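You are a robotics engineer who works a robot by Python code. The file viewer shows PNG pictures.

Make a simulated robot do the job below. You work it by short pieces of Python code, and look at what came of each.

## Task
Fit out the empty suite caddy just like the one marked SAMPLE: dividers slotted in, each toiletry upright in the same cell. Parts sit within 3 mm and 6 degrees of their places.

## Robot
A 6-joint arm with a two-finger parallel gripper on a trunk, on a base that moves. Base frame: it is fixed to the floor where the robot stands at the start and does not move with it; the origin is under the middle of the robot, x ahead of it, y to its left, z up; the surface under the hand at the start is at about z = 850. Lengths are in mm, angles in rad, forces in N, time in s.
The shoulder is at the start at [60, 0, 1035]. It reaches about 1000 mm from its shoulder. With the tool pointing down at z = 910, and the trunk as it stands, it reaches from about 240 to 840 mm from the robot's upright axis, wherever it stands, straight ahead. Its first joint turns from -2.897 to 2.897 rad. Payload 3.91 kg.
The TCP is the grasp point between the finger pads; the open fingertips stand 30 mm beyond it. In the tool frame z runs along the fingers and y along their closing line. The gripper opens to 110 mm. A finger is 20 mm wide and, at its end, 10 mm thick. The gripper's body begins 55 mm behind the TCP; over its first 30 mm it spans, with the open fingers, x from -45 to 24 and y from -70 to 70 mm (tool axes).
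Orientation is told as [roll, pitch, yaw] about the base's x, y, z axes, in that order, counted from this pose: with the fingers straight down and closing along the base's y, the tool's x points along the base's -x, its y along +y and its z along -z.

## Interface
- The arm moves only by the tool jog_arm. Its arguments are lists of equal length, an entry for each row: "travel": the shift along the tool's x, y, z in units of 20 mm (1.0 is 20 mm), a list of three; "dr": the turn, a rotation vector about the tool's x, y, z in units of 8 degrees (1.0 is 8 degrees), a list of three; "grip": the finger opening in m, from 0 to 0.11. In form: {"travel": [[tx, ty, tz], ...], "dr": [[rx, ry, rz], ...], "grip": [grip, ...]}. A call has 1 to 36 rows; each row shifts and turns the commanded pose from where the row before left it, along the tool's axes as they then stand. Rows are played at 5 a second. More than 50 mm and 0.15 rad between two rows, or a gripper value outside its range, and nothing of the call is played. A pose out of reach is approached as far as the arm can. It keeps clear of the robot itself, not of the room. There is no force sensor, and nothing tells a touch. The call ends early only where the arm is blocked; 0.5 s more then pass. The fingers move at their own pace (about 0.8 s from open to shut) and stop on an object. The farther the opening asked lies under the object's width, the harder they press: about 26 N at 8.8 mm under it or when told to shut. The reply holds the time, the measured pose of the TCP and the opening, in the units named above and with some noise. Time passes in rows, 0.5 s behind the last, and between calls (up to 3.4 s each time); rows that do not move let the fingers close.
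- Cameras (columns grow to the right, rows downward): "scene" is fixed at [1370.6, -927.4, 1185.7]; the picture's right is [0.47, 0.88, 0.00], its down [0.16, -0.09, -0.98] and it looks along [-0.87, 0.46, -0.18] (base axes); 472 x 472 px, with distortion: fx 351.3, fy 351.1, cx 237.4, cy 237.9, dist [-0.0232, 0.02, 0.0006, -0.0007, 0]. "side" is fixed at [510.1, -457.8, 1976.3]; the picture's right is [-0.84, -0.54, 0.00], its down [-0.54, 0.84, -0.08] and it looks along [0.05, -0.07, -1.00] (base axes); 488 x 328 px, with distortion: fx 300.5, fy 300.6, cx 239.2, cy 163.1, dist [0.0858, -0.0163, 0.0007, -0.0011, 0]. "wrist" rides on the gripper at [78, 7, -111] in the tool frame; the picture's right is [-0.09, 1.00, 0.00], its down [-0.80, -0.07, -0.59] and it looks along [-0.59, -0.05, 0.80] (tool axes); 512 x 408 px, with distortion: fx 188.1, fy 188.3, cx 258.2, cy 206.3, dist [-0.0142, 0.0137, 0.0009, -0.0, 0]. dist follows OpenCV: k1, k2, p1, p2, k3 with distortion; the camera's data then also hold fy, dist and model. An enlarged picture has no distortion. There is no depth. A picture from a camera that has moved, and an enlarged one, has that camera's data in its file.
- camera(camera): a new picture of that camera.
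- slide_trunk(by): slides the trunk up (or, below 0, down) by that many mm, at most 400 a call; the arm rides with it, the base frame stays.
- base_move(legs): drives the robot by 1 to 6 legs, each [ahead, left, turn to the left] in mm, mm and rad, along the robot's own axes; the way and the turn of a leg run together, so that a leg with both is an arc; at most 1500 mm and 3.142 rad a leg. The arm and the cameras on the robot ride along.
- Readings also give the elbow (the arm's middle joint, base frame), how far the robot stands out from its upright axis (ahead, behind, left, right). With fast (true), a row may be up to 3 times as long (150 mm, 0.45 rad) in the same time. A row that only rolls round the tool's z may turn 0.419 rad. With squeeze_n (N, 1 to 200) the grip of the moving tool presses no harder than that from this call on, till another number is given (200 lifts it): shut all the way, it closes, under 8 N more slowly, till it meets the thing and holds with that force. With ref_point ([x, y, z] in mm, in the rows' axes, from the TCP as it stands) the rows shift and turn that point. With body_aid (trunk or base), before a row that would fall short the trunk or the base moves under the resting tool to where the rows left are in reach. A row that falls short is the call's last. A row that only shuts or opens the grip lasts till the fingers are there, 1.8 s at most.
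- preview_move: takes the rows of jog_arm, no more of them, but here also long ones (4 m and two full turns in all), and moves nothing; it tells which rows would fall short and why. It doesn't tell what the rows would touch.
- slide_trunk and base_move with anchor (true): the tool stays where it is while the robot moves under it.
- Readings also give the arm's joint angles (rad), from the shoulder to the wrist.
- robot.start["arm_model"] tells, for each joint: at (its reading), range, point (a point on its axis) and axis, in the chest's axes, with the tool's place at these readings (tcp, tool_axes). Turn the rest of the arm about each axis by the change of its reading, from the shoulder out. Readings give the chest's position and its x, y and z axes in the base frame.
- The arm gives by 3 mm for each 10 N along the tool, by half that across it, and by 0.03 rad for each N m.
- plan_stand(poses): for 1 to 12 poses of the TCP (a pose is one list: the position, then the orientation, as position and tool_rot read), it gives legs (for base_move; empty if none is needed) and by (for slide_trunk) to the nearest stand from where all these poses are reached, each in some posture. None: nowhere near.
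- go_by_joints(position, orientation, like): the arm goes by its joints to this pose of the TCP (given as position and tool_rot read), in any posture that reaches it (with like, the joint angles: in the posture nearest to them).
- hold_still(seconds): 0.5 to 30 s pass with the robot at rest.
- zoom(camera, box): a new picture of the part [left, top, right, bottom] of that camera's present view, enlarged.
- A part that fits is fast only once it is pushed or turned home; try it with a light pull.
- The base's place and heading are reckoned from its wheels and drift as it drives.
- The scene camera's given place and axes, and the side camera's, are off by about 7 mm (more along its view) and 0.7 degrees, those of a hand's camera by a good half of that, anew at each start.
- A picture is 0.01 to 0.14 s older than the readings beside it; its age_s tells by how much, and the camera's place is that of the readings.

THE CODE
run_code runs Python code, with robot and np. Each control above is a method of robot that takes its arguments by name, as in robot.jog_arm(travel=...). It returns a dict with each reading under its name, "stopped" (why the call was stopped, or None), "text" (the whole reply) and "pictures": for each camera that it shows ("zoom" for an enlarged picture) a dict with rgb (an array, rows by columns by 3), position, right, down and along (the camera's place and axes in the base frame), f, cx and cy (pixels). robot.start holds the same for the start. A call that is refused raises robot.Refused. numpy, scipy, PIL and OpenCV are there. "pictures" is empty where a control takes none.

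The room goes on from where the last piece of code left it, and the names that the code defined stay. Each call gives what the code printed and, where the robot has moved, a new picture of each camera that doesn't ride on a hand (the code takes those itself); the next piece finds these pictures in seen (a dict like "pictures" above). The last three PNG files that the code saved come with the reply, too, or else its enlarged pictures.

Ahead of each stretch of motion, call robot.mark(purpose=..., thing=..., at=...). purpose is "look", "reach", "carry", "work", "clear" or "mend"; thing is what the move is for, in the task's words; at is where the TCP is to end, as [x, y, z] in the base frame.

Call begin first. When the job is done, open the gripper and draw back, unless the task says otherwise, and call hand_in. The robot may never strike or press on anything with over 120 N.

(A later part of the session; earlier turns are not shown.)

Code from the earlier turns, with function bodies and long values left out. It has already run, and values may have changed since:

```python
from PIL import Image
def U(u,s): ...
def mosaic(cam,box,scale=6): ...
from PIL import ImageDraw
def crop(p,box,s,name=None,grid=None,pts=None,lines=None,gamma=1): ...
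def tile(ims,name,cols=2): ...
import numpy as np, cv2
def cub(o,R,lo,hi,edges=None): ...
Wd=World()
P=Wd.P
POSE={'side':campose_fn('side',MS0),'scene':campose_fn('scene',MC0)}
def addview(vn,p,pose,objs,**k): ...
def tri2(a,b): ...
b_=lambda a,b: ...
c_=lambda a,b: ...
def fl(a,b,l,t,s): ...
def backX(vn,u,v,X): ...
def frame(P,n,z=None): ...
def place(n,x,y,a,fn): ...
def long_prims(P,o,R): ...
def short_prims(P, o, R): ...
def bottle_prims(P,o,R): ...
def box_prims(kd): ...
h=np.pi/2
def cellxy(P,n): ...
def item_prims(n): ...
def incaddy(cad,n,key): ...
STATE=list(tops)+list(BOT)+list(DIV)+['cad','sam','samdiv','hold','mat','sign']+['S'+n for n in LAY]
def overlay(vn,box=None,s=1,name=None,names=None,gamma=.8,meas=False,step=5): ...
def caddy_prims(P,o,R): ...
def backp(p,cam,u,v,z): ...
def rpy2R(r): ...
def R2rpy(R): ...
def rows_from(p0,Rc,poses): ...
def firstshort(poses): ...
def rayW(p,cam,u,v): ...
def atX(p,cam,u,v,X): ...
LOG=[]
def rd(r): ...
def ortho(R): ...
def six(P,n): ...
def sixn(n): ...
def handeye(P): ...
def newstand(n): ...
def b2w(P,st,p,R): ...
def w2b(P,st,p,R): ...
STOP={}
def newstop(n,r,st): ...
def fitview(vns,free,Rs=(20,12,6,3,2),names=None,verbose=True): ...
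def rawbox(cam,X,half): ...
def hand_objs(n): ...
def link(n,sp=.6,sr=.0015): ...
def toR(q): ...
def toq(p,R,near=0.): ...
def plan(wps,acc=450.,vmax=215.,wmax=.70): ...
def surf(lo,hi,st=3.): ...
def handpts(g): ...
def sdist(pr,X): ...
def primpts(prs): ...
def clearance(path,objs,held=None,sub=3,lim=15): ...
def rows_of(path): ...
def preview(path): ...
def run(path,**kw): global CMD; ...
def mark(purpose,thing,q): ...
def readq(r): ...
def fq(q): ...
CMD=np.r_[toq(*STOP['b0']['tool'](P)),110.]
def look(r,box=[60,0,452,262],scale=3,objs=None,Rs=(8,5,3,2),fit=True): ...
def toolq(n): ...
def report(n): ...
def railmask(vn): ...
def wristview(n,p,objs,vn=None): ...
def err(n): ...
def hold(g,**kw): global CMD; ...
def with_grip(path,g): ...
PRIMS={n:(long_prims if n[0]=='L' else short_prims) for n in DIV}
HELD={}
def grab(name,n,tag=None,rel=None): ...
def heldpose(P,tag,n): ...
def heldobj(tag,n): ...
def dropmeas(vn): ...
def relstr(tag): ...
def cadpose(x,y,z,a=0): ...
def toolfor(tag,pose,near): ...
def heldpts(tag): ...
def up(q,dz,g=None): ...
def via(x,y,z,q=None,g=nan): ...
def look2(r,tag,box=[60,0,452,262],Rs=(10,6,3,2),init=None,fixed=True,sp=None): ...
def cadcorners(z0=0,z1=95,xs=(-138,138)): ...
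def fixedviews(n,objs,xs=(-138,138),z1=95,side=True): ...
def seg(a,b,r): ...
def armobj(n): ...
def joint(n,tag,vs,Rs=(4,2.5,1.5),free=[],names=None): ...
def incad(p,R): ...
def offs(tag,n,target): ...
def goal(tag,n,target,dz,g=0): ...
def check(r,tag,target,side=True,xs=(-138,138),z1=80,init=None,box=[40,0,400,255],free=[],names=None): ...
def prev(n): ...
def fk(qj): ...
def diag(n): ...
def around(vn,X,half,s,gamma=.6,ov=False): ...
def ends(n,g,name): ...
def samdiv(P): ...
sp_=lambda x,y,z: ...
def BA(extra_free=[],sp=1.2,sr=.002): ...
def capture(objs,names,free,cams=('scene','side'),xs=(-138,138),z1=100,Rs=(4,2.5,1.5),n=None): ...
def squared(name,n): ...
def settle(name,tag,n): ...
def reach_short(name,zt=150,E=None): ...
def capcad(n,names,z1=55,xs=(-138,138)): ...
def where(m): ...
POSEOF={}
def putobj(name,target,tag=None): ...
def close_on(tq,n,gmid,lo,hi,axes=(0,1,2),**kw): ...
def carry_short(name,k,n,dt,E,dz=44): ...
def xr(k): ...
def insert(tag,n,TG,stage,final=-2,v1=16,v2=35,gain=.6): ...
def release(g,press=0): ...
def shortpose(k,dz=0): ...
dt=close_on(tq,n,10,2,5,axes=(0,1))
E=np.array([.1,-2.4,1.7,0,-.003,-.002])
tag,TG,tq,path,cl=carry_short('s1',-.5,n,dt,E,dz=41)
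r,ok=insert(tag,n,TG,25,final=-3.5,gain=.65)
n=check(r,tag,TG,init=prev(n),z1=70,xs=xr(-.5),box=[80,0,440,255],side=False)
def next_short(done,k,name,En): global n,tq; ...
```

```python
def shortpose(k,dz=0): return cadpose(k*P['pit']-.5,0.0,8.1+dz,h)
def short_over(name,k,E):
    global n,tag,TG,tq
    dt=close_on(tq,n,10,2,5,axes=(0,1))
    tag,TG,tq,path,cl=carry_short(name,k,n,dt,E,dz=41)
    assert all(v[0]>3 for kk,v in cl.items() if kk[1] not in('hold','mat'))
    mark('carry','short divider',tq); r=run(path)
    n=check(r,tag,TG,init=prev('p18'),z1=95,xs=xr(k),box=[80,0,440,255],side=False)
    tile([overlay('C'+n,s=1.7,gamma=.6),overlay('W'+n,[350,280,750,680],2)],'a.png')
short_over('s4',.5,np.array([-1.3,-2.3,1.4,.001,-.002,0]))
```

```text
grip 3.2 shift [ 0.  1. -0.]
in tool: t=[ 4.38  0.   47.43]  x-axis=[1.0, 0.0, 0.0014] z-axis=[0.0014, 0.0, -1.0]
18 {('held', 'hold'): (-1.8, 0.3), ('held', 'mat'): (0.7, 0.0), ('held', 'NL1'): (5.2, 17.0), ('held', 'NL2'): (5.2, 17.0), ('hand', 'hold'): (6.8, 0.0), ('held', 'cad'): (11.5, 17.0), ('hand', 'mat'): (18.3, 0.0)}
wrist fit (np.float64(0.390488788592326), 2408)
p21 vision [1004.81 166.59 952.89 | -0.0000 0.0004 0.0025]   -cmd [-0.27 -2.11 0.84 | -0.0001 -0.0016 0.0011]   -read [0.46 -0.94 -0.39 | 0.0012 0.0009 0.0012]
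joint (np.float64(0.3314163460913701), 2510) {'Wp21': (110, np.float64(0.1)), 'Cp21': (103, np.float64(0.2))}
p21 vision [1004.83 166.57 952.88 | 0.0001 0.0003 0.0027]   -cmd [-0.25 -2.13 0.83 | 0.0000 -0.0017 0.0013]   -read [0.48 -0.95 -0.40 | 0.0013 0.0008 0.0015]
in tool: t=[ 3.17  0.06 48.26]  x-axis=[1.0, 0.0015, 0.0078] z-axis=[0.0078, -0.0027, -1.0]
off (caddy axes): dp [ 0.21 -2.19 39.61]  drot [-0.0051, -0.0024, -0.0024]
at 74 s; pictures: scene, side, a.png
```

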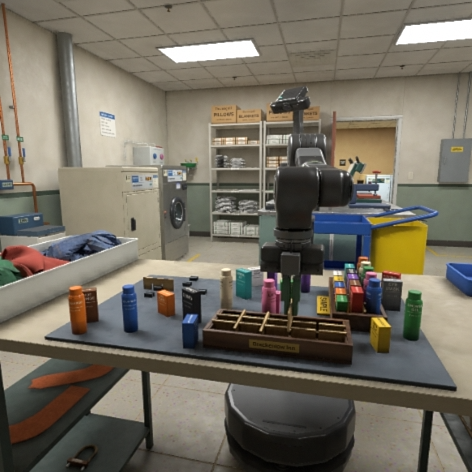

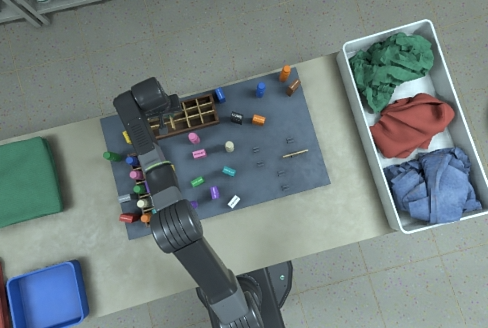

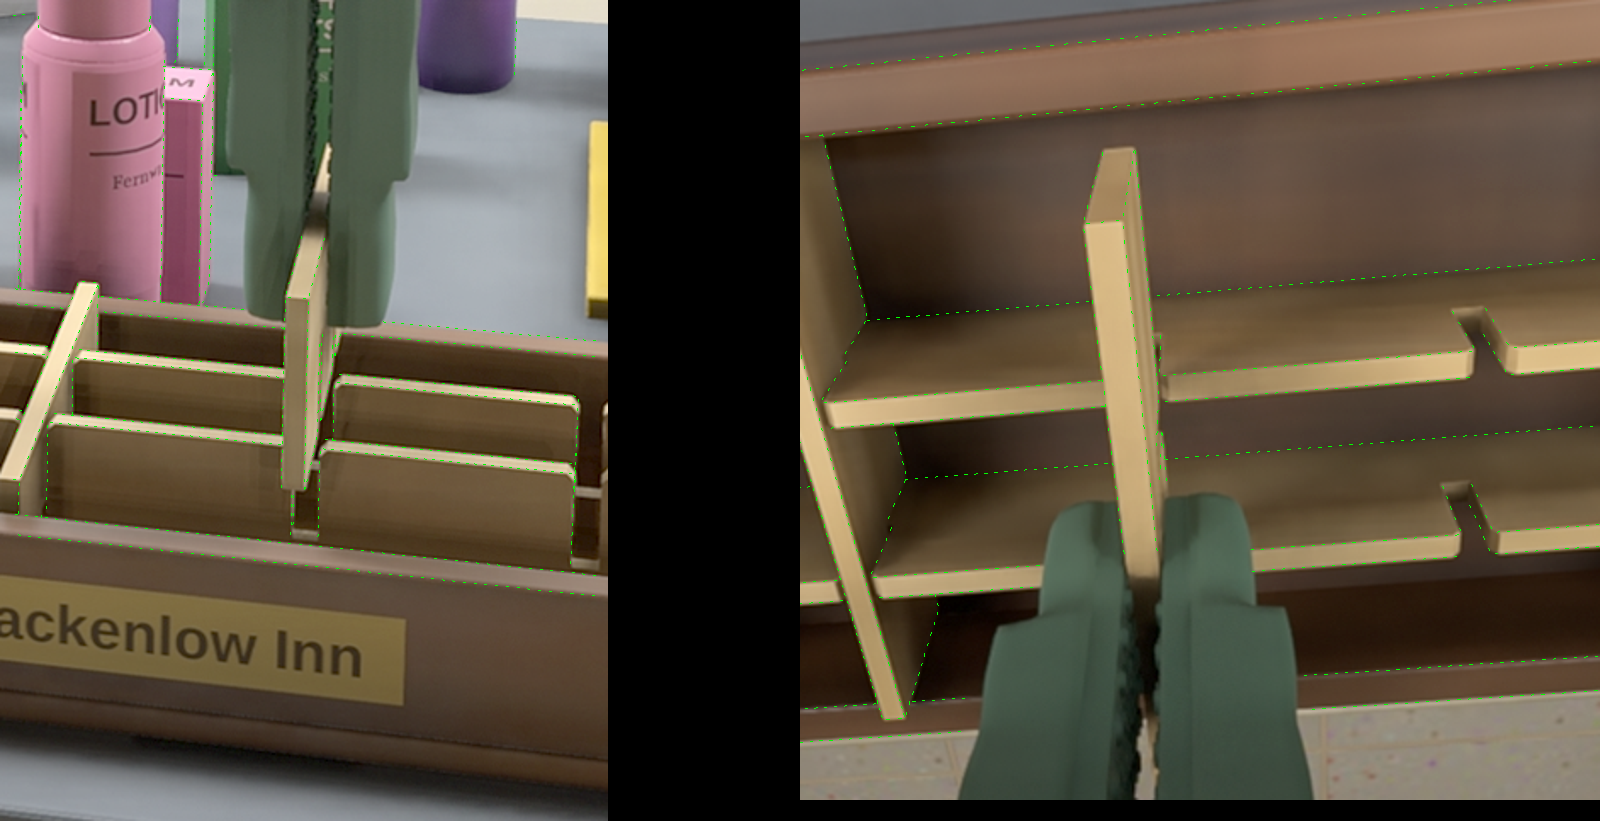

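```python
def short_in(k,gain):
    global n
    r,ok=insert(tag,n,TG,25,final=-3.5,gain=gain)
    n=check(r,tag,TG,init=prev(n),z1=70,xs=xr(k),box=[80,0,440,255],side=False)
    tile([overlay('C'+n,s=1.7,gamma=.6),overlay('W'+n,[350,280,750,680],2)],'a.png')
short_in(.5,.8)
```

```text
lag at stage 4.3
lag at end 9.0
wrist fit (np.float64(0.432598028467068), 1598)
p22 vision [1003.70 165.30 918.65 | -0.0001 -0.0010 0.0022]   -cmd [0.17 -3.32 9.73 | -0.0011 -0.0039 -0.0012]   -read [-0.04 -0.22 -0.50 | 0.0012 0.0006 0.0079]
joint (np.float64(0.3554935895210949), 1676) {'Wp22': (64, np.float64(0.26)), 'Cp22': (24, np.float64(0.74))}
p22 vision [1003.70 165.37 918.81 | -0.0006 -0.0008 0.0068]   -cmd [0.17 -3.25 9.89 | -0.0016 -0.0037 0.0034]   -read [-0.05 -0.15 -0.33 | 0.0007 0.0008 0.0126]
in tool: t=[ 3.11 -0.76 47.12]  x-axis=[1.0, -0.0007, 0.0012] z-axis=[0.0012, 0.0269, -0.9996]
off (caddy axes): dp [-1.75 -0.92  6.7 ]  drot [0.0057, 0.0261, -0.0009]
at 77 s; pictures: scene, side, a.png
```

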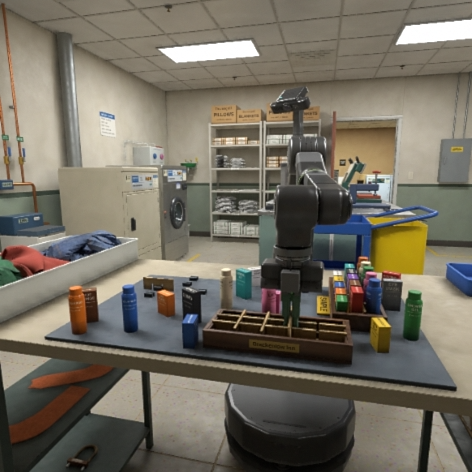

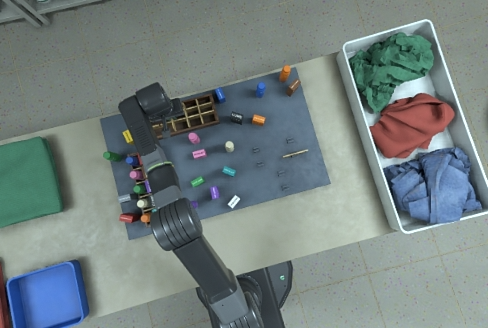

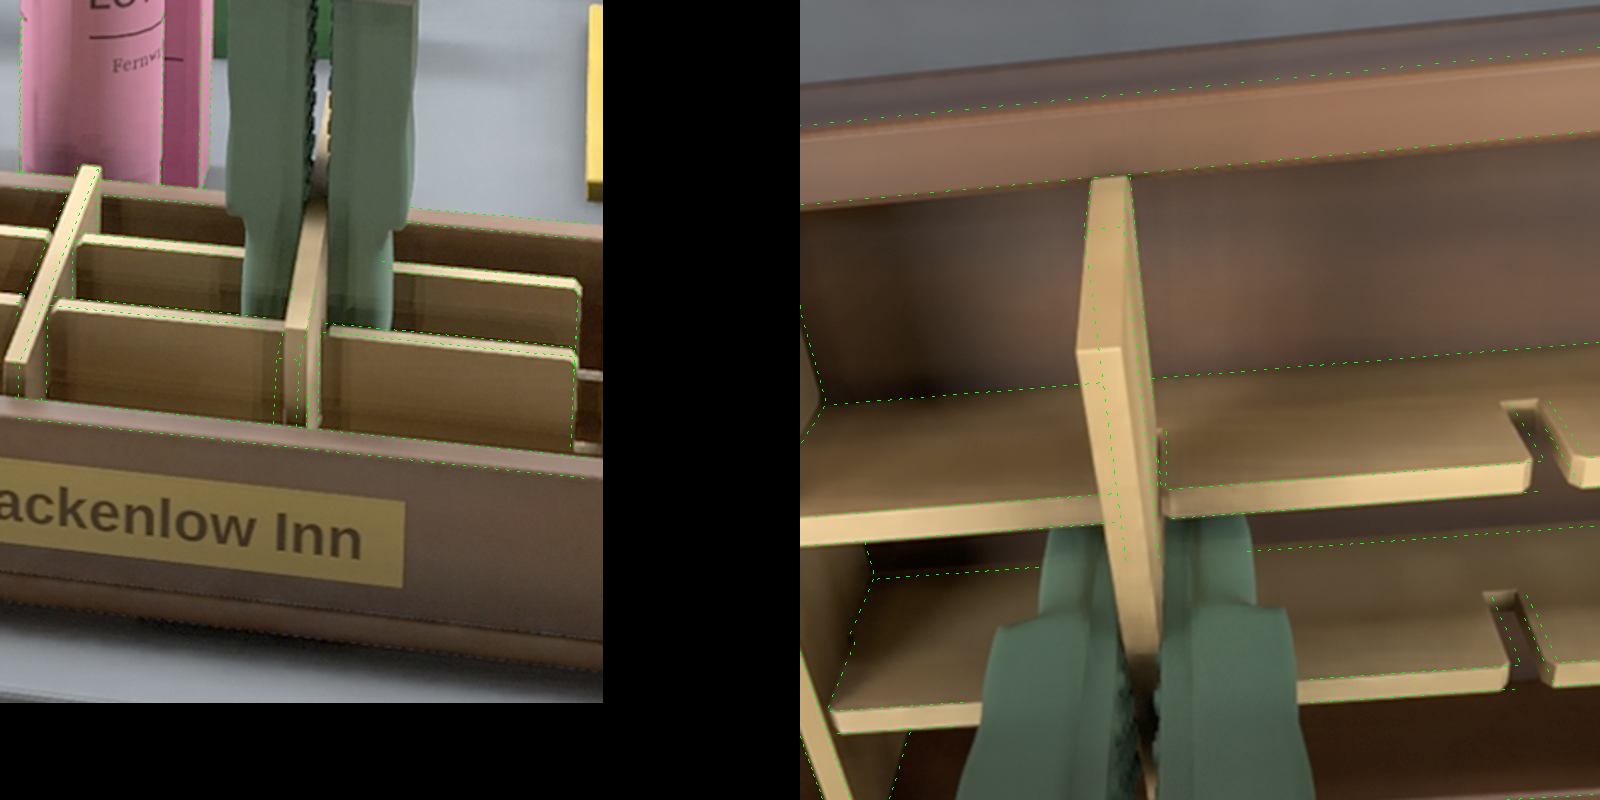

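```python
nJ=n; vn='W'+n
Gs=mosaic('side',rawbox('side',cadcorners(0,70),3)); addview('S'+n,Gs,POSE['side'],STATE+['occ'+n,'arm'+n]); 
Gc=mosaic('scene',rawbox('scene',cadcorners(0,80),3)); addview('D'+n,Gc,POSE['scene'],STATE+['occ'+n,'arm'+n])
crop(Gc,[0,0,Gc['rgb'].shape[1],Gc['rgb'].shape[0]],1.6,'a.png',gamma=.6)
crop(Gs,[0,0,Gs['rgb'].shape[1],Gs['rgb'].shape[0]],2.6,'b.png')
Gw=mosaic('wrist',[205,85,300,258],6); addview('Z'+n,Gw,STOP[n]['cam'],STATE); crop(Gw,[0,0,570,1038],1.2,'c.png',grid=50)
```

```text
at 77 s; pictures: a.png, b.png, c.png
```

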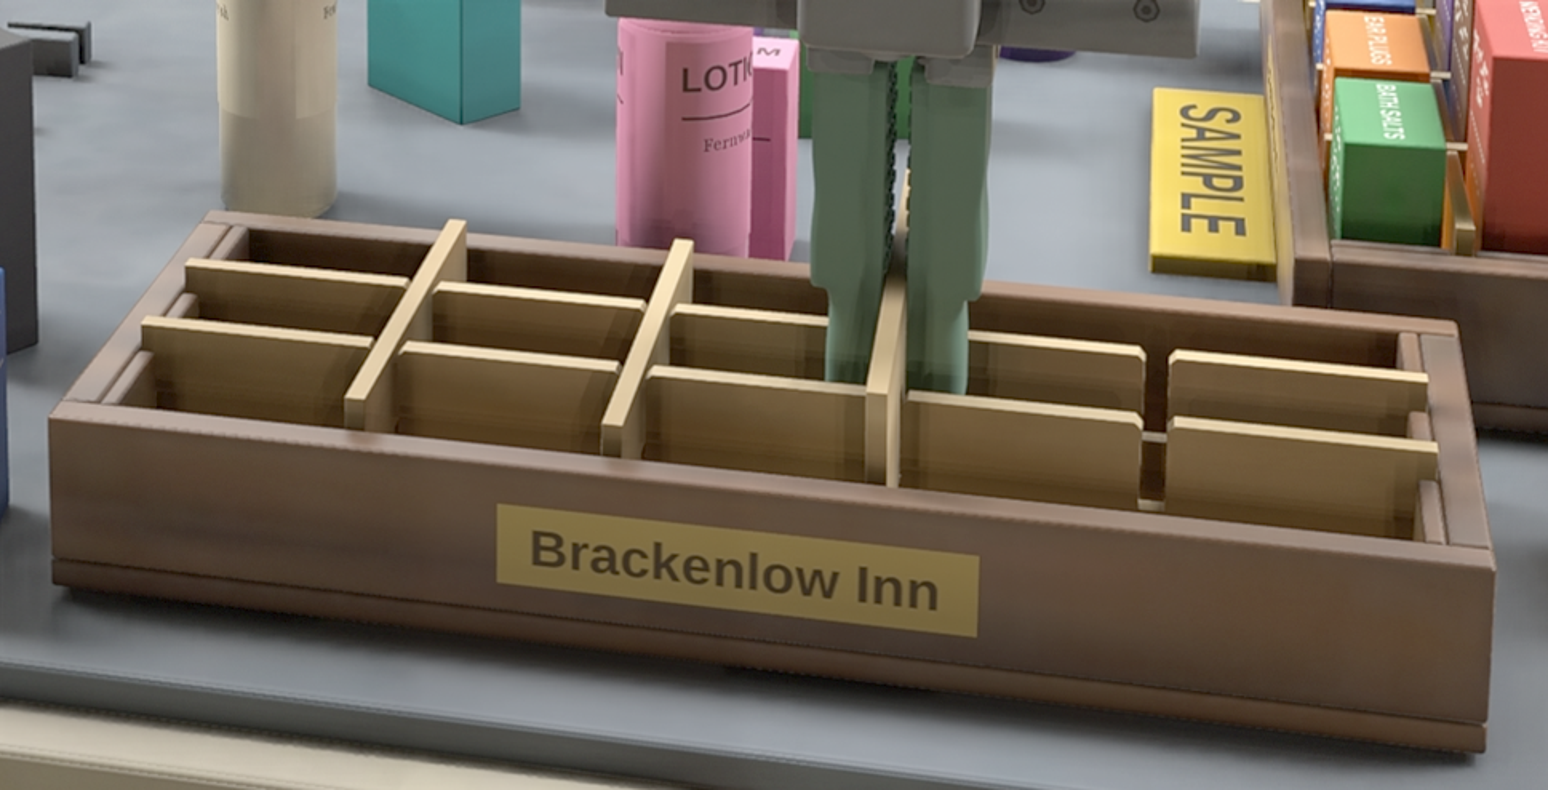

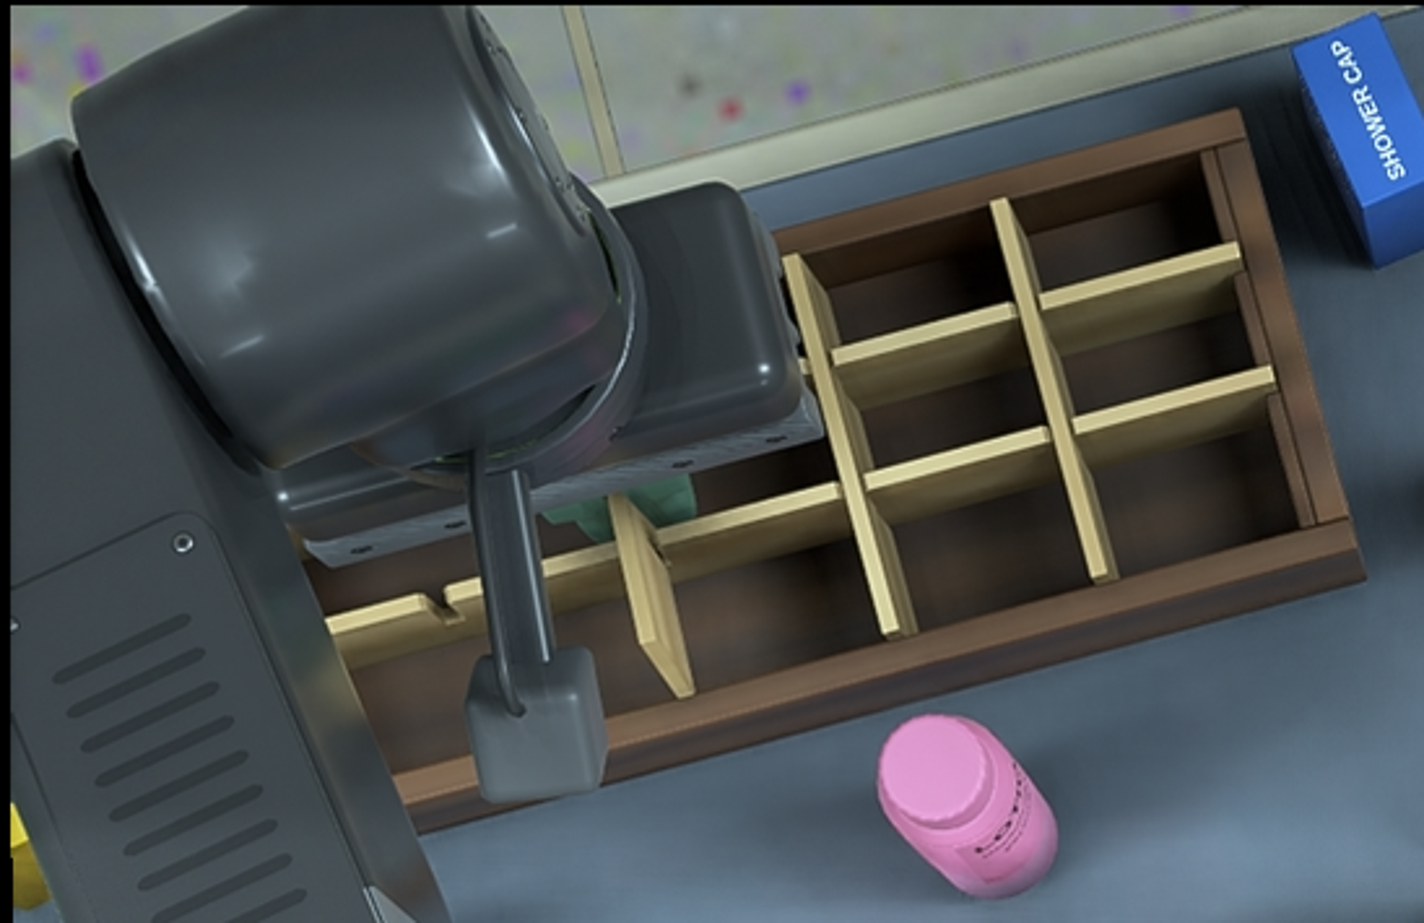

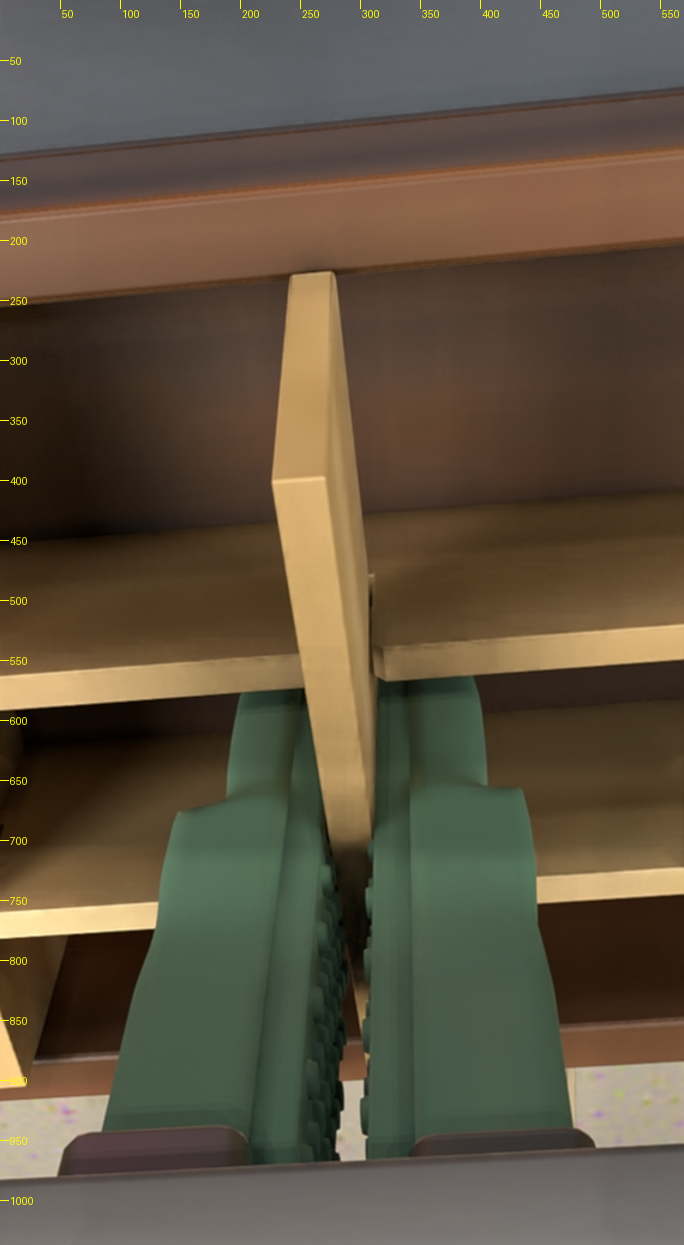

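```python
hk=tag+'@'+n
for k in [k for k in Wd.meas if k[1]==hk]: del Wd.meas[k]
for k in sixn(tag): P[k]=0; Wd.prior[k]=(0,30 if '.r' not in k else .5)
Wd.prior[tag+'.y']=(0.05,.2); Wd.prior[tag+'.rx']=(-.002,.004); Wd.prior[tag+'.rz']=(0.002,.004)
for k in sixn(n): P[k]=0
for k,v in zip(sixn(n),prev('p21')): P[k]=v
Wd.view['W'+n]['objs']=STATE+['occ'+n]; Wd.obj['blk']=(lambda tl:lambda P:[cub(*tl,[-60,-5,-20],[60,5,50],[])])(STOP[n]['tool'](P)); Wd.view['W'+n]['objs'].append('blk')
for vn in('S'+n,'D'+n): Wd.view[vn]['objs']=STATE+['occ'+n,'arm'+n,'blk']
c0=[P['cad.'+a] for a in 'xya']; NN=[m for m in STATE if m[0]=='N']
for R_ in (6,4,2.5,1.5):
    for vn in('S'+n,'D'+n): Wd.measure(vn,R_,names=NN+['cad'])
    Wd.measure('W'+n,R_,names=STATE)
    out=Wd.solve(sixn(n)+['cad.x','cad.y','cad.a']+[k for m in NN for k in sixn(m)],[k for k in Wd.meas if k[0] in('S'+n,'D'+n,'W'+n) and k[1]!=hk],c=max(.5,R_/5),extra=[link(n,2,.004)])
print(out,[round(float(P['cad.'+a]-v),4) for a,v in zip('xya',c0)]); report(n)
for m in NN: where(m)
Wd.addpts('Z'+n,hk,[0,0,3,3],[(1,-1,1),(1,1,1),(1,-1,-.95),(1,1,-.95)],[(U(a,1.2),U(b,1.2)) for a,b in[(272,481),(325,477),(290,275),(333,271)]])
Wd.addpts('D'+n,hk,[0,0],[(-1,1,1),(-1,-1,1)],[(U(a,1.6),U(b,1.6)) for a,b in[(866,391),(885,393)]])
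Wd.addpts('S'+n,hk,[0,0,3,3],[(1,-1,1),(1,1,1),(1,-1,-.95),(1,1,-.95)],[(U(a,2.6),U(b,2.6)) for a,b in[(640,644),(654,641),(679,697),(694,692)]])
t_,R_=HELD[tag]['rel'](P); print(R_.round(2))
print(Wd.solve(sixn(tag),[k for k in Wd.meas if k[1]==hk],c=100,it=8)); print(relstr(tag)); offs(tag,n,shortpose(.5))
for k in Wd.meas:
    if k[1]==hk: print(k,Wd.res(k,P).round(1))
```

```text
(np.float64(0.2671171992417566), 3814) [-0.0112, 0.0259, -0.0001]
p22 vision [1003.87 165.82 917.68 | -0.0007 0.0070 -0.0042]   -cmd [0.34 -2.81 8.76 | -0.0018 0.0040 -0.0076]   -read [0.12 0.30 -1.46 | 0.0005 0.0085 0.0015]
NL1 in caddy [  0.04 -18.32   7.66] rot [1.68 0.12 0.2 ]
NL2 in caddy [ 0.06 10.81  8.  ] rot [-0.42  0.07  0.12]
Ns3 in caddy [-76.16   0.48   7.94] rot [ 0.89 -0.07 89.97]
Ns1 in caddy [-26.29   0.51   8.46] rot [ 1.82 -0.58 89.96]
[[ 1.  0.  0.]
 [ 0. -1.  0.]
 [ 0.  0. -1.]]
(np.float64(1.8401342093002313), 20)
in tool: t=[ 5.55  0.77 31.88]  x-axis=[0.9868, -0.0058, -0.1617] z-axis=[-0.1617, -0.0016, -0.9868]
off (caddy axes): dp [-0.06  0.88 20.75]  drot [0.1583, 0.0047, 0.0033]
('Zp22', 'Hs4@p22') [ 44.5  -5.4 -45.7   1.9  37.4  -1.2 -35.1   5.7]
('Dp22', 'Hs4@p22') [-1.5  2.5  0.2  2.6]
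('Sp22', 'Hs4@p22') [ 1.  -0.8  2.2 -1.4  1.2 -0.8  1.8 -0.6]
at 77 s; pictures: none, as the robot has not moved
```

```python
Wd.addpts('Z'+n,hk,[0,0,3,3],[(1,1,1),(1,-1,1),(1,1,-.95),(1,-1,-.95)],[(U(a,1.2),U(b,1.2)) for a,b in[(272,481),(325,477),(290,275),(333,271)]])
Wd.addpts('D'+n,hk,[0,0],[(-1,1,1),(-1,-1,1)],[(U(a,1.6),U(b,1.6)) for a,b in[(866,391),(885,393)]])
Wd.addpts('S'+n,hk,[0,0,3,3],[(1,-1,1),(1,1,1),(1,-1,-.95),(1,1,-.95)],[(U(a,2.6),U(b,2.6)) for a,b in[(640,644),(654,641),(679,697),(694,692)]])
for k,v in zip(sixn(n),prev('p21')): P[k]=v
for R_ in (8,5,3,2):
    Wd.measure('W'+n,R_,names=STATE)
    out=Wd.solve(sixn(n)+sixn(tag)+[k for m in NN for k in sixn(m)],[k for k in Wd.meas if k[0] in('S'+n,'D'+n,'W'+n,'Z'+n)],c=max(1,R_/2),extra=[link(n,1,.001)])
print(out); report(n); print(relstr(tag)); offs(tag,n,shortpose(.5))
for k in Wd.meas:
    if k[1]==hk: print(k,Wd.res(k,P).round(1))
for m in NN: where(m)
for vn in('W','S','D','Z'): Wd.view[vn+n]['objs']=STATE+['occ'+n,hk]
overlay('W'+n,name='a.png'); overlay('D'+n,s=1.6,name='b.png',gamma=.6)
import matplotlib; matplotlib.use('Agg'); import matplotlib.pyplot as plt
def section(tag,n,name):
    fig,ax=plt.subplots(figsize=(11,7)); o,Q=frame(P,'cad')
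    def draw(pr,c):
        for ty,oo,A,_ in pr:
            X=oo+np.array([[a,b,d] for a in(-1,1) for b in(-1,1) for d in(-1,1)])@A.T; Y=((X-o)@Q)[:,1:]
            hull=cv2.convexHull(Y.astype(np.float32))[:,0]; ax.fill(hull[:,0],hull[:,1],fc=c,alpha=.35,ec='k')
    draw([Wd.obj['cad'](P)[i] for i in(0,1,4)],'brown')
    for m in('NL1','NL2'):
        p,R=POSEOF[m](P); draw([cub(p,R,[20,-2,0],[30,2,18]),cub(p,R,[20,-2,18],[30,2,36])],'orange')
    draw(PRIMS[HELD[tag]['name']](P,*heldpose(P,tag,n)),'yellow'); tp,tR=STOP[n]['tool'](P); draw([cub(tp,tR,[-10,2,-20],[10,12,30])],'green')
    ax.set_aspect('equal'); ax.grid(); fig.savefig(name); plt.close(fig)
section(tag,n,'c.png')
```

```text
(np.float64(0.29947446049713194), 2985)
p22 vision [1003.35 165.76 917.84 | 0.0030 0.0057 -0.0062]   -cmd [-0.18 -2.86 8.91 | 0.0019 0.0028 -0.0096]   -read [-0.39 0.24 -1.31 | 0.0042 0.0073 -0.0005]
in tool: t=[ 6.06  0.54 31.29]  x-axis=[0.9855, -0.0007, -0.1695] z-axis=[-0.1695, 0.0014, -0.9855]
off (caddy axes): dp [-0.31  1.84 21.49]  drot [0.1641, 0.0072, 0.0023]
('Zp22', 'Hs4@p22') [-1.2  0.3  1.1 -0.3 -0.3  0.1  0.9 -0. ]
('Dp22', 'Hs4@p22') [-1.9 -0.1 -0.3  0. ]
('Sp22', 'Hs4@p22') [ 1.2 -0.   2.3 -0.7  1.6  0.2  2.1  0.4]
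NL1 in caddy [ -0.03 -18.17   7.56] rot [1.61 0.17 0.32]
NL2 in caddy [ 0.05 11.01  7.89] rot [-0.55  0.13  0.27]
Ns3 in caddy [-76.13   0.53   8.  ] rot [ 0.82 -0.14 90.02]
Ns1 in caddy [-26.28   1.01   8.49] rot [ 1.73 -0.83 89.99]
Traceback (most recent call last):
  File "code63", line 15, in <module>
    import matplotlib; matplotlib.use('Agg'); import matplotlib.pyplot as plt
    ^^^^^^^^^^^^^^^^^
ModuleNotFoundError: No module named 'matplotlib'
at 77 s; pictures: a.png, b.png
```

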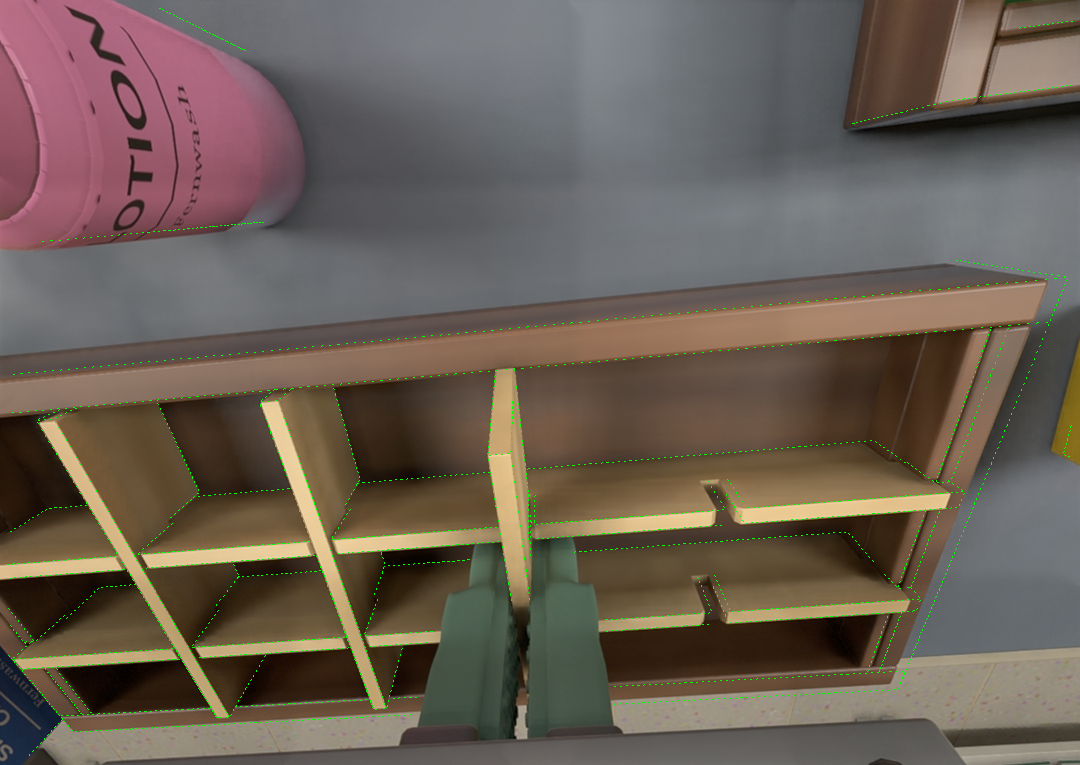

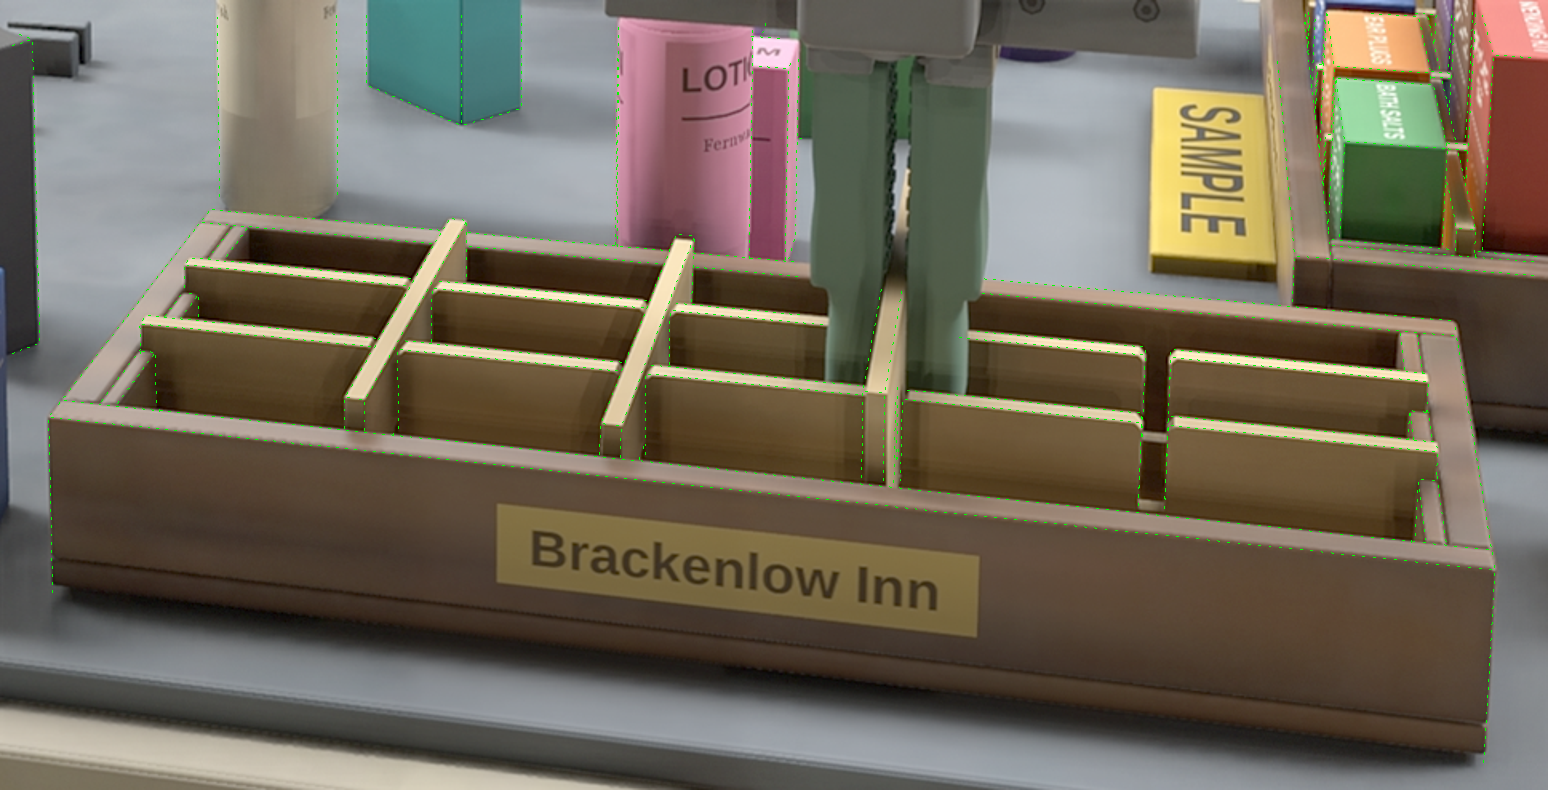

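```python
diag(n); print(LOG[-2]['text']); print(LOG[-1]['text'])
for k in [k for k in Wd.meas if k[0]=='W'+n]: del Wd.meas[k]
Wd.addpts('W'+n,'cad',[1,0,1],[(1,1,1),(1,-1,1),(1,1,-1)],[(1046,281),(891,683),(947,264)])
Wd.addpts('W'+n,'Ns3',[0,0],[(1,1,1),(1,-1,1)],[(41,421),(57,419)])
Wd.addpts('W'+n,'Ns1',[0,0,0],[(1,1,1),(1,-1,1),(-1,-1,1)],[(261,403),(278,402),(386,707)])
print(Wd.solve(sixn(n),[k for k in Wd.meas if k[0]=='W'+n],c=50,it=5)); report(n)
for R_ in (5,3,2):
    Wd.measure('W'+n,R_,names=STATE)
    out=Wd.solve(sixn(n),[k for k in Wd.meas if k[0]=='W'+n],c=max(.5,R_/4))
print(out); report(n); diag(n)
overlay('W'+n,name='a.png')
```

```text
p22 v-cam [0.24 -1.51 -3.48 | 0.0030 0.0053 0.0016] v-read [-0.39 0.24 -1.31 | 0.0042 0.0073 -0.0005] v-fk [1.02 -2.02 -0.94 | 0.0027 0.0057 0.0026] v-cmd [-0.18 -2.86 8.91 | 0.0019 0.0028 -0.0096]
t: 75.9
position: [861.3, -539.0, 943.3]
tool_rot: [0.001, 0.006, -0.719]
gripper_width: 3.3
joint angles: [-0.164, 1.035, 0.0, 0.651, 0.002, 1.459, 0.183]
elbow: [590.8, -301.0, 1239.6]
joints allow a turn about the tool's z of: [2.793, -3.142]
trunk travel left (down, up): [-393.0, 147.0]
robot x, y, heading: [249.9, -88.9, -0.699]
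stands out: [804.0, 280.0, 280.0, 280.0]
chest position: [250.4, -88.8, 977.0]
chest axes: [[0.7645, -0.6446, -0.0018], [0.6446, 0.7645, -0.0004], [0.0016, -0.0008, 1.0]]
t: 77.2
position: [862.4, -540.9, 919.6]
tool_rot: [0.001, -0.005, -0.719]
gripper_width: 3.3
joint angles: [-0.166, 1.056, 0.0, 0.677, -0.002, 1.401, 0.183]
elbow: [596.1, -306.0, 1233.7]
joints allow a turn about the tool's z of: [2.793, -3.142]
trunk travel left (down, up): [-393.0, 147.0]
robot x, y, heading: [249.8, -88.8, -0.699]
stands out: [805.0, 280.0, 280.0, 280.0]
chest position: [250.3, -87.9, 976.0]
chest axes: [[0.7644, -0.6448, -0.0008], [0.6448, 0.7644, -0.0003], [0.0008, -0.0003, 1.0]]
(np.float64(0.8296972034323176), 16)
p22 vision [1002.59 166.62 920.25 | 0.0030 0.0011 -0.0057]   -cmd [-0.93 -2.01 11.32 | 0.0019 -0.0019 -0.0091]   -read [-1.15 1.10 1.10 | 0.0042 0.0026 0.0001]
(np.float64(0.6383878840177386), 2135)
p22 vision [1002.45 167.10 919.81 | 0.0031 0.0015 -0.0015]   -cmd [-1.08 -1.53 10.89 | 0.0021 -0.0015 -0.0049]   -read [-1.29 1.58 0.67 | 0.0043 0.0030 0.0042]
p22 v-cam [-0.66 -0.17 -1.50 | 0.0031 0.0010 0.0063] v-read [-1.29 1.58 0.67 | 0.0043 0.0030 0.0042] v-fk [0.12 -0.68 1.03 | 0.0028 0.0014 0.0073] v-cmd [-1.08 -1.53 10.89 | 0.0021 -0.0015 -0.0049]
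at 77 s; pictures: a.png
```

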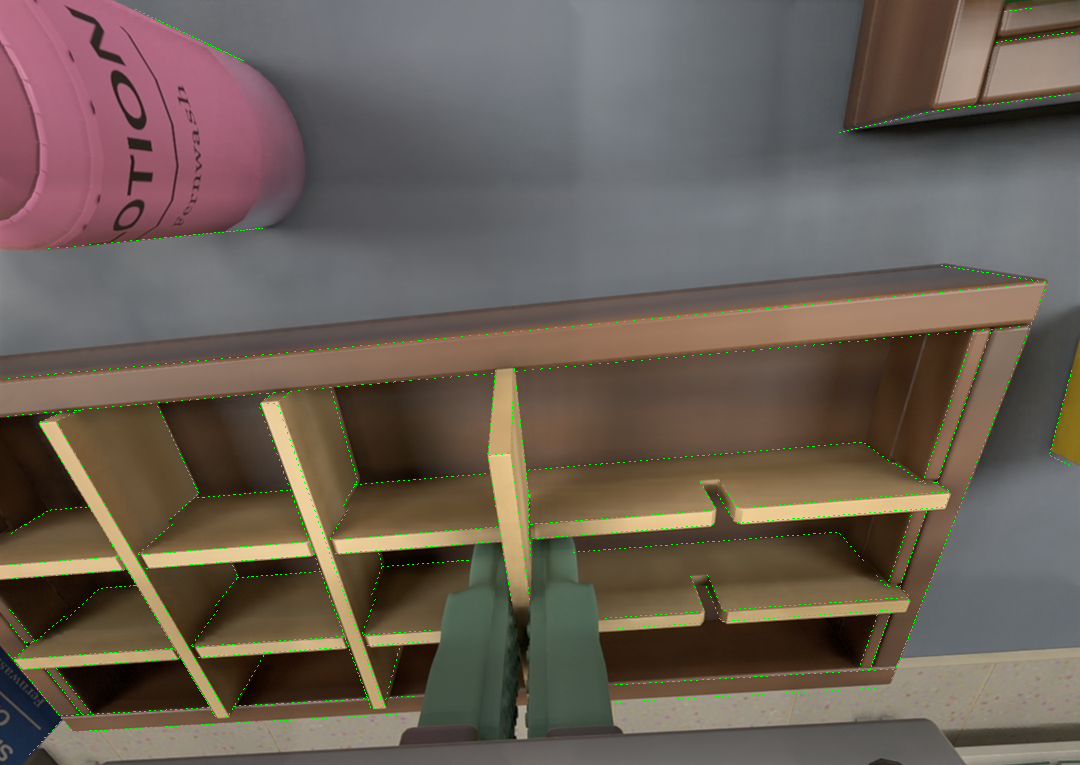

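```python
for m in NN:
    for k in sixn(m): P[k]=0
for vn in('W','S','D'): Wd.view[vn+n]['objs']=STATE+['occ'+n,hk]+(['arm'+n] if vn!='W' else [])
NP=[k for m in NN for k in sixn(m)]
for R_ in (4,2.5,1.5):
    for vn in('S'+n,'D'+n): Wd.measure(vn,R_,names=NN+['cad'])
    Wd.solve(NP,[k for k in Wd.meas if k[0] in('S'+n,'D'+n) and k[1]!=hk],c=.6)
for R_ in (5,3,2,1.5):
    Wd.measure('W'+n,R_,names=STATE)
    out=Wd.solve(sixn(n)+(NP if R_<3 else []),[k for k in Wd.meas if k[0] in('S'+n,'D'+n,'W'+n) and k[1]!=hk],c=max(.5,R_/5))
print(out); report(n)
for m in NN: where(m)
Wd.solve(sixn(tag),[k for k in Wd.meas if k[1]==hk],c=100,it=5); print(relstr(tag)); offs(tag,n,shortpose(.5))
for k in Wd.meas:
    if k[1]==hk: print(k,Wd.res(k,P).round(1))
def section(tag,n,name,sc=9):
    im=Image.new('RGB',(130*sc,100*sc),'white'); d=ImageDraw.Draw(im,'RGBA'); o,Q=frame(P,'cad')
    f=lambda y,z:((y+65)*sc,(95-z)*sc)
    for g in range(-60,61,10): d.line([f(g,-5),f(g,95)],fill=(0,0,0,30)); d.text(f(g,0),str(g),fill='black')
    for g in range(0,91,10): d.line([f(-65,g),f(65,g)],fill=(0,0,0,30)); d.text(f(-64,g),str(g),fill='black')
    def draw(pr,c):
        for ty,oo,A,_ in pr:
            X=oo+np.array([[a,b,e] for a in(-1,1) for b in(-1,1) for e in(-1,1)])@A.T; Y=((X-o)@Q)[:,1:]
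            hull=cv2.convexHull(Y.astype(np.float32))[:,0]; d.polygon([f(*q) for q in hull],fill=c,outline=(0,0,0,255))
    draw([Wd.obj['cad'](P)[i] for i in(0,1)]+[cub(o,Q,[-9,-55,0],[9,55,8])],(120,60,20,120))
    for m in('NL1','NL2'):
        p,R=POSEOF[m](P); draw([cub(p,R,[20,-2,0],[30,2,18])],(255,80,0,200)); draw([cub(p,R,[20,-2,18],[30,2,36])],(255,160,0,60))
    draw(PRIMS[HELD[tag]['name']](P,*heldpose(P,tag,n)),(230,230,0,110)); tp,tR=STOP[n]['tool'](P); draw([cub(tp,tR,[-10,2,-20],[10,12,30])],(0,160,0,70))
    im.save(name)
section(tag,n,'c.png'); overlay('W'+n,name='a.png')
```

```text
(np.float64(0.26820513585530664), 3335)
p22 vision [1002.79 166.71 920.07 | 0.0013 -0.0020 -0.0022]   -cmd [-0.73 -1.91 11.14 | 0.0002 -0.0050 -0.0057]   -read [-0.95 1.19 0.92 | 0.0025 -0.0005 0.0035]
NL1 in caddy [  0.07 -18.42   7.86] rot [ 2.2   0.03 -0.01]
NL2 in caddy [ 0.03 10.79  8.04] rot [-0.33  0.02 -0.02]
Ns3 in caddy [-75.83   0.48   8.08] rot [ 0.24 -0.13 90.09]
Ns1 in caddy [-25.77   0.56   8.13] rot [ 0.88 -0.19 90.24]
in tool: t=[ 5.77  0.18 33.08]  x-axis=[0.9845, 0.004, -0.1754] z-axis=[-0.1754, 0.0011, -0.9845]
off (caddy axes): dp [ 0.53  2.23 21.95]  drot [0.1741, -0.0006, -0.0034]
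('Zp22', 'Hs4@p22') [-0.9  0.1  0.7 -0.2 -0.4  0.1  0.4  0.2]
('Dp22', 'Hs4@p22') [-0.8  0.   0.8  0.1]
('Sp22', 'Hs4@p22') [-0.5 -0.1  0.7 -0.7 -0.4  0.8  0.2  1.1]
at 77 s; pictures: c.png, a.png
```

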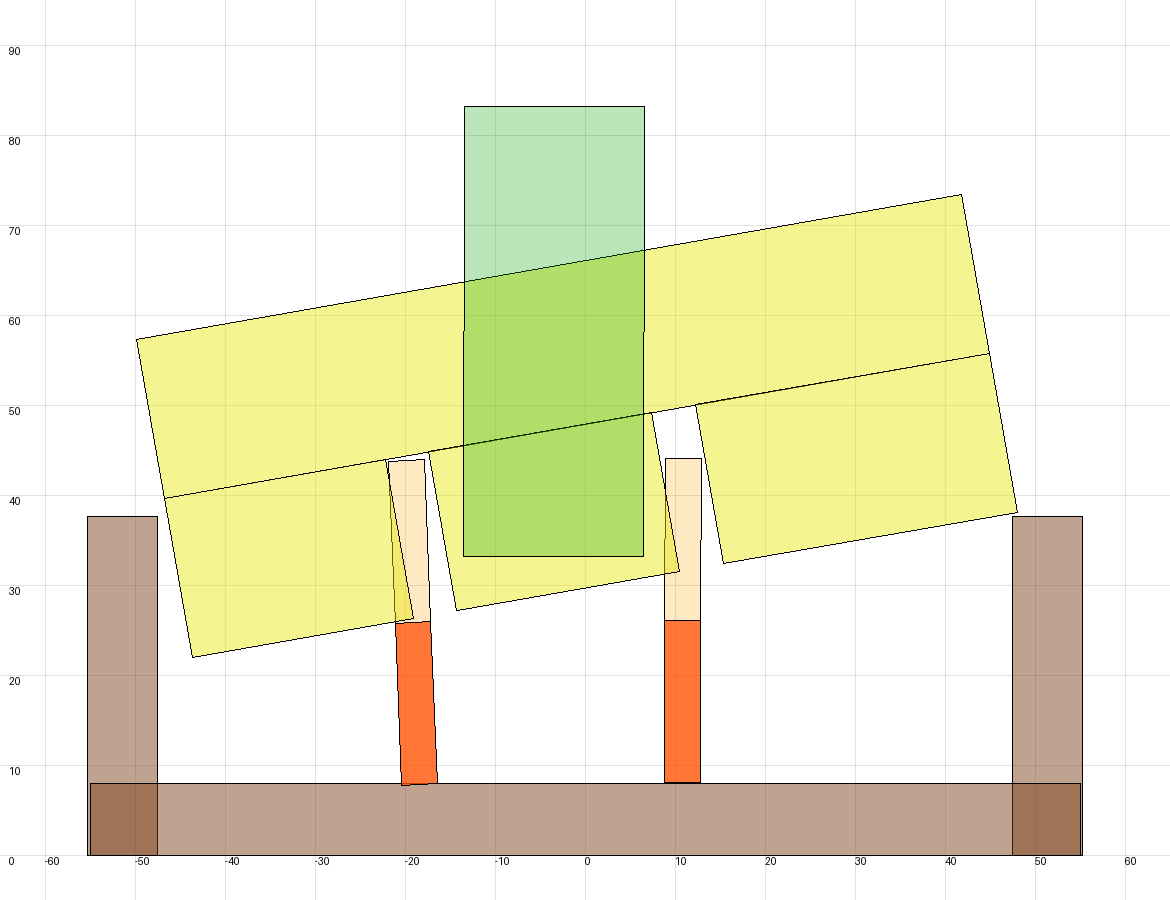

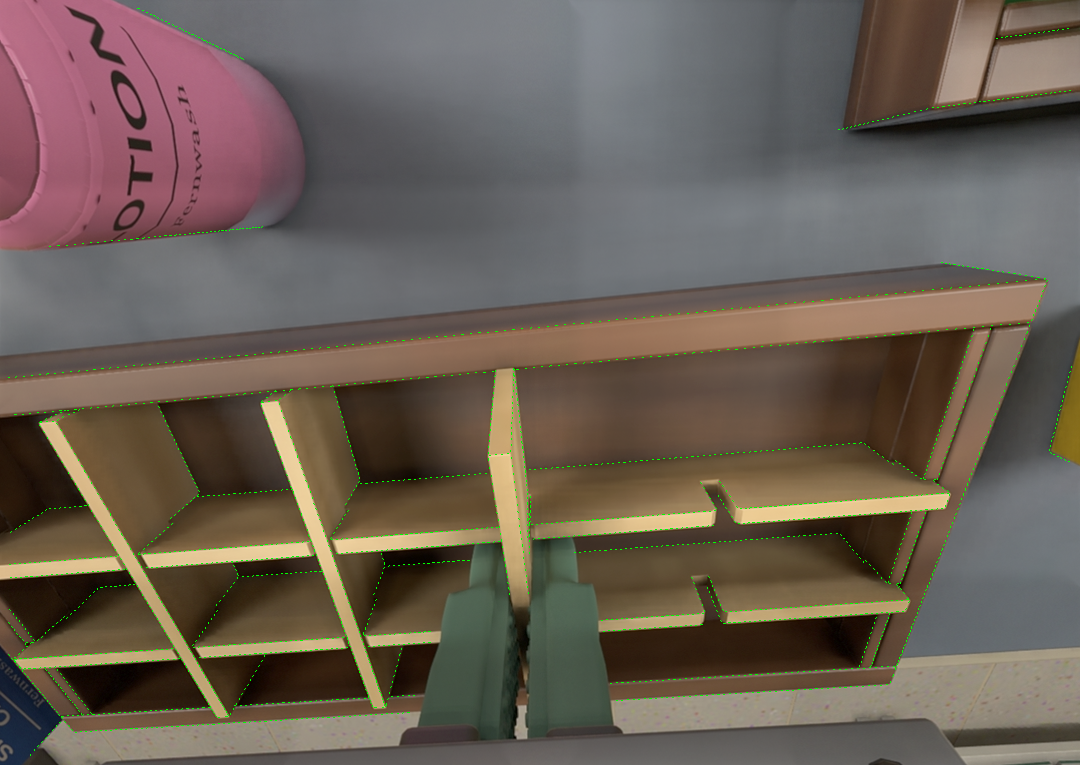

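```python
for k in sixn(tag): Wd.prior[k]=(P[k],2 if '.r' not in k else .03)
def shortpose(k,dz=0): return cadpose(k*P['pit']+0.05,-0.15,8.1+dz,h)
TG=shortpose(.5); Ef=np.array([-.8,-2.1,.8,.001,-.003,0])
qn=toolq(n); q1=up(qn-Ef,7,0); q3=up(toolfor(tag,TG,0)-Ef,33.5,0)
path=plan([(CMD,0,0),(q1,2,30),(q3,0,30)],wmax=.9,vmax=120); print(len(path)); print(path.round(3))
for i in range(2,len(path)): print(i,clearance(path[[i,i]]+np.r_[Ef,0],STATE,heldpts(tag),lim=6,sub=1))
```

```text
8
[[1003.52  168.63  908.92    0.      0.      0.      0.  ]
 [1003.54  168.68  913.86    0.      0.      0.      0.  ]
 [1003.56  168.74  919.79    0.      0.     -0.      0.  ]
 [1003.44  168.81  925.63    0.      0.     -0.01    0.  ]
 [1002.57  168.83  927.75    0.      0.     -0.05    0.  ]
 [1001.69  168.84  929.04    0.      0.     -0.1     0.  ]
 [1000.81  168.85  930.33    0.      0.     -0.14    0.  ]
 [1000.15  168.86  931.3     0.      0.     -0.18    0.  ]]
2 {('held', 'NL1'): (0.3, 1.0), ('held', 'NL2'): (0.4, 0.0), ('held', 'cad'): (1.1, 1.0), ('hand', 'NL2'): (2.4, 1.0), ('hand', 'NL1'): (4.0, 1.0)}
3 {('held', 'NL1'): (0.3, 0.0), ('held', 'NL2'): (0.5, 1.0), ('held', 'cad'): (2.3, 1.0), ('hand', 'NL2'): (2.5, 0.0), ('hand', 'NL1'): (4.0, 0.0)}
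4 {('held', 'NL1'): (0.4, 1.0), ('held', 'NL2'): (0.5, 1.0), ('held', 'cad'): (2.3, 0.0), ('hand', 'NL2'): (2.9, 0.0), ('hand', 'NL1'): (3.7, 1.0)}
5 {('held', 'NL1'): (0.4, 0.0), ('held', 'NL2'): (0.5, 1.0), ('held', 'cad'): (1.9, 1.0), ('hand', 'NL1'): (3.3, 0.0), ('hand', 'NL2'): (3.3, 0.0)}
6 {('held', 'NL1'): (0.4, 0.0), ('held', 'NL2'): (0.5, 0.0), ('held', 'cad'): (1.9, 0.0), ('hand', 'NL1'): (3.6, 0.0), ('hand', 'NL2'): (3.9, 0.0)}
7 {('held', 'NL1'): (0.5, 1.0), ('held', 'NL2'): (0.5, 0.0), ('held', 'cad'): (4.0, 0.0), ('hand', 'NL2'): (4.4, 1.0), ('hand', 'NL1'): (4.5, 1.0)}
at 77 s; pictures: none, as the robot has not moved
```

```python
mark('mend','short divider',toolfor(tag,TG,0)); r=run(path); print(r['text'][:130])
def check2(r,tag,TG,k,init,Rs=(8,5,3,2),z1=90,side=True):
    n,hk=look2(r,tag,box=[80,0,440,255],init=init,Rs=Rs); vs=fixedviews(n,STATE+[hk],xr(k),z1,side)
    Wd.obj['arm'+n]=(lambda pr:lambda P:pr)([p for i,p in enumerate(Wd.obj['arm'+n](P)) if i!=2])
    joint(n,tag,vs,Rs=(6,4,2.5,1.5)); offs(tag,n,TG)
    tile([overlay('C'+n,s=1.7,gamma=.6),overlay('W'+n,[350,280,750,680],2)]+([overlay('S'+n,s=2.6)] if side else []),'a.png'); return n
n=check2(r,tag,TG,.5,prev('p21')); section(tag,n,'b.png'); overlay('W'+n,name='c.png')
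```

```text
t: 79.1
position: [860.0, -537.3, 934.5]
tool_rot: [0.001, -0.175, -0.719]
gripper_width: 3.3
joint angles: [-0.176, 0.944, 0.0, 0
wrist fit (np.float64(0.5682633744342378), 1923)
p23 vision [998.27 166.60 933.76 | -0.0003 -0.0011 -0.1763]   -cmd [-1.89 -2.26 2.47 | -0.0041 -0.0031 0.0000]   -read [-1.27 -0.05 -0.34 | 0.0009 0.0004 -0.0005]
joint (np.float64(0.39550777541674154), 2175) {'Wp23': (117, np.float64(0.2)), 'Cp23': (91, np.float64(0.25)), 'Sp23': (18, np.float64(0.28))}
p23 vision [997.98 166.63 933.80 | 0.0007 -0.0007 -0.1781]   -cmd [-2.17 -2.23 2.50 | -0.0032 -0.0026 -0.0018]   -read [-1.55 -0.02 -0.31 | 0.0019 0.0009 -0.0023]
in tool: t=[ 6.57  0.16 32.45]  x-axis=[0.9826, 0.0002, -0.186] z-axis=[-0.186, -0.0025, -0.9826]
off (caddy axes): dp [-0.16  2.22 35.68]  drot [0.009, -0.0031, -0.0005]
at 79 s; pictures: scene, side, a.png, b.png, c.png
```

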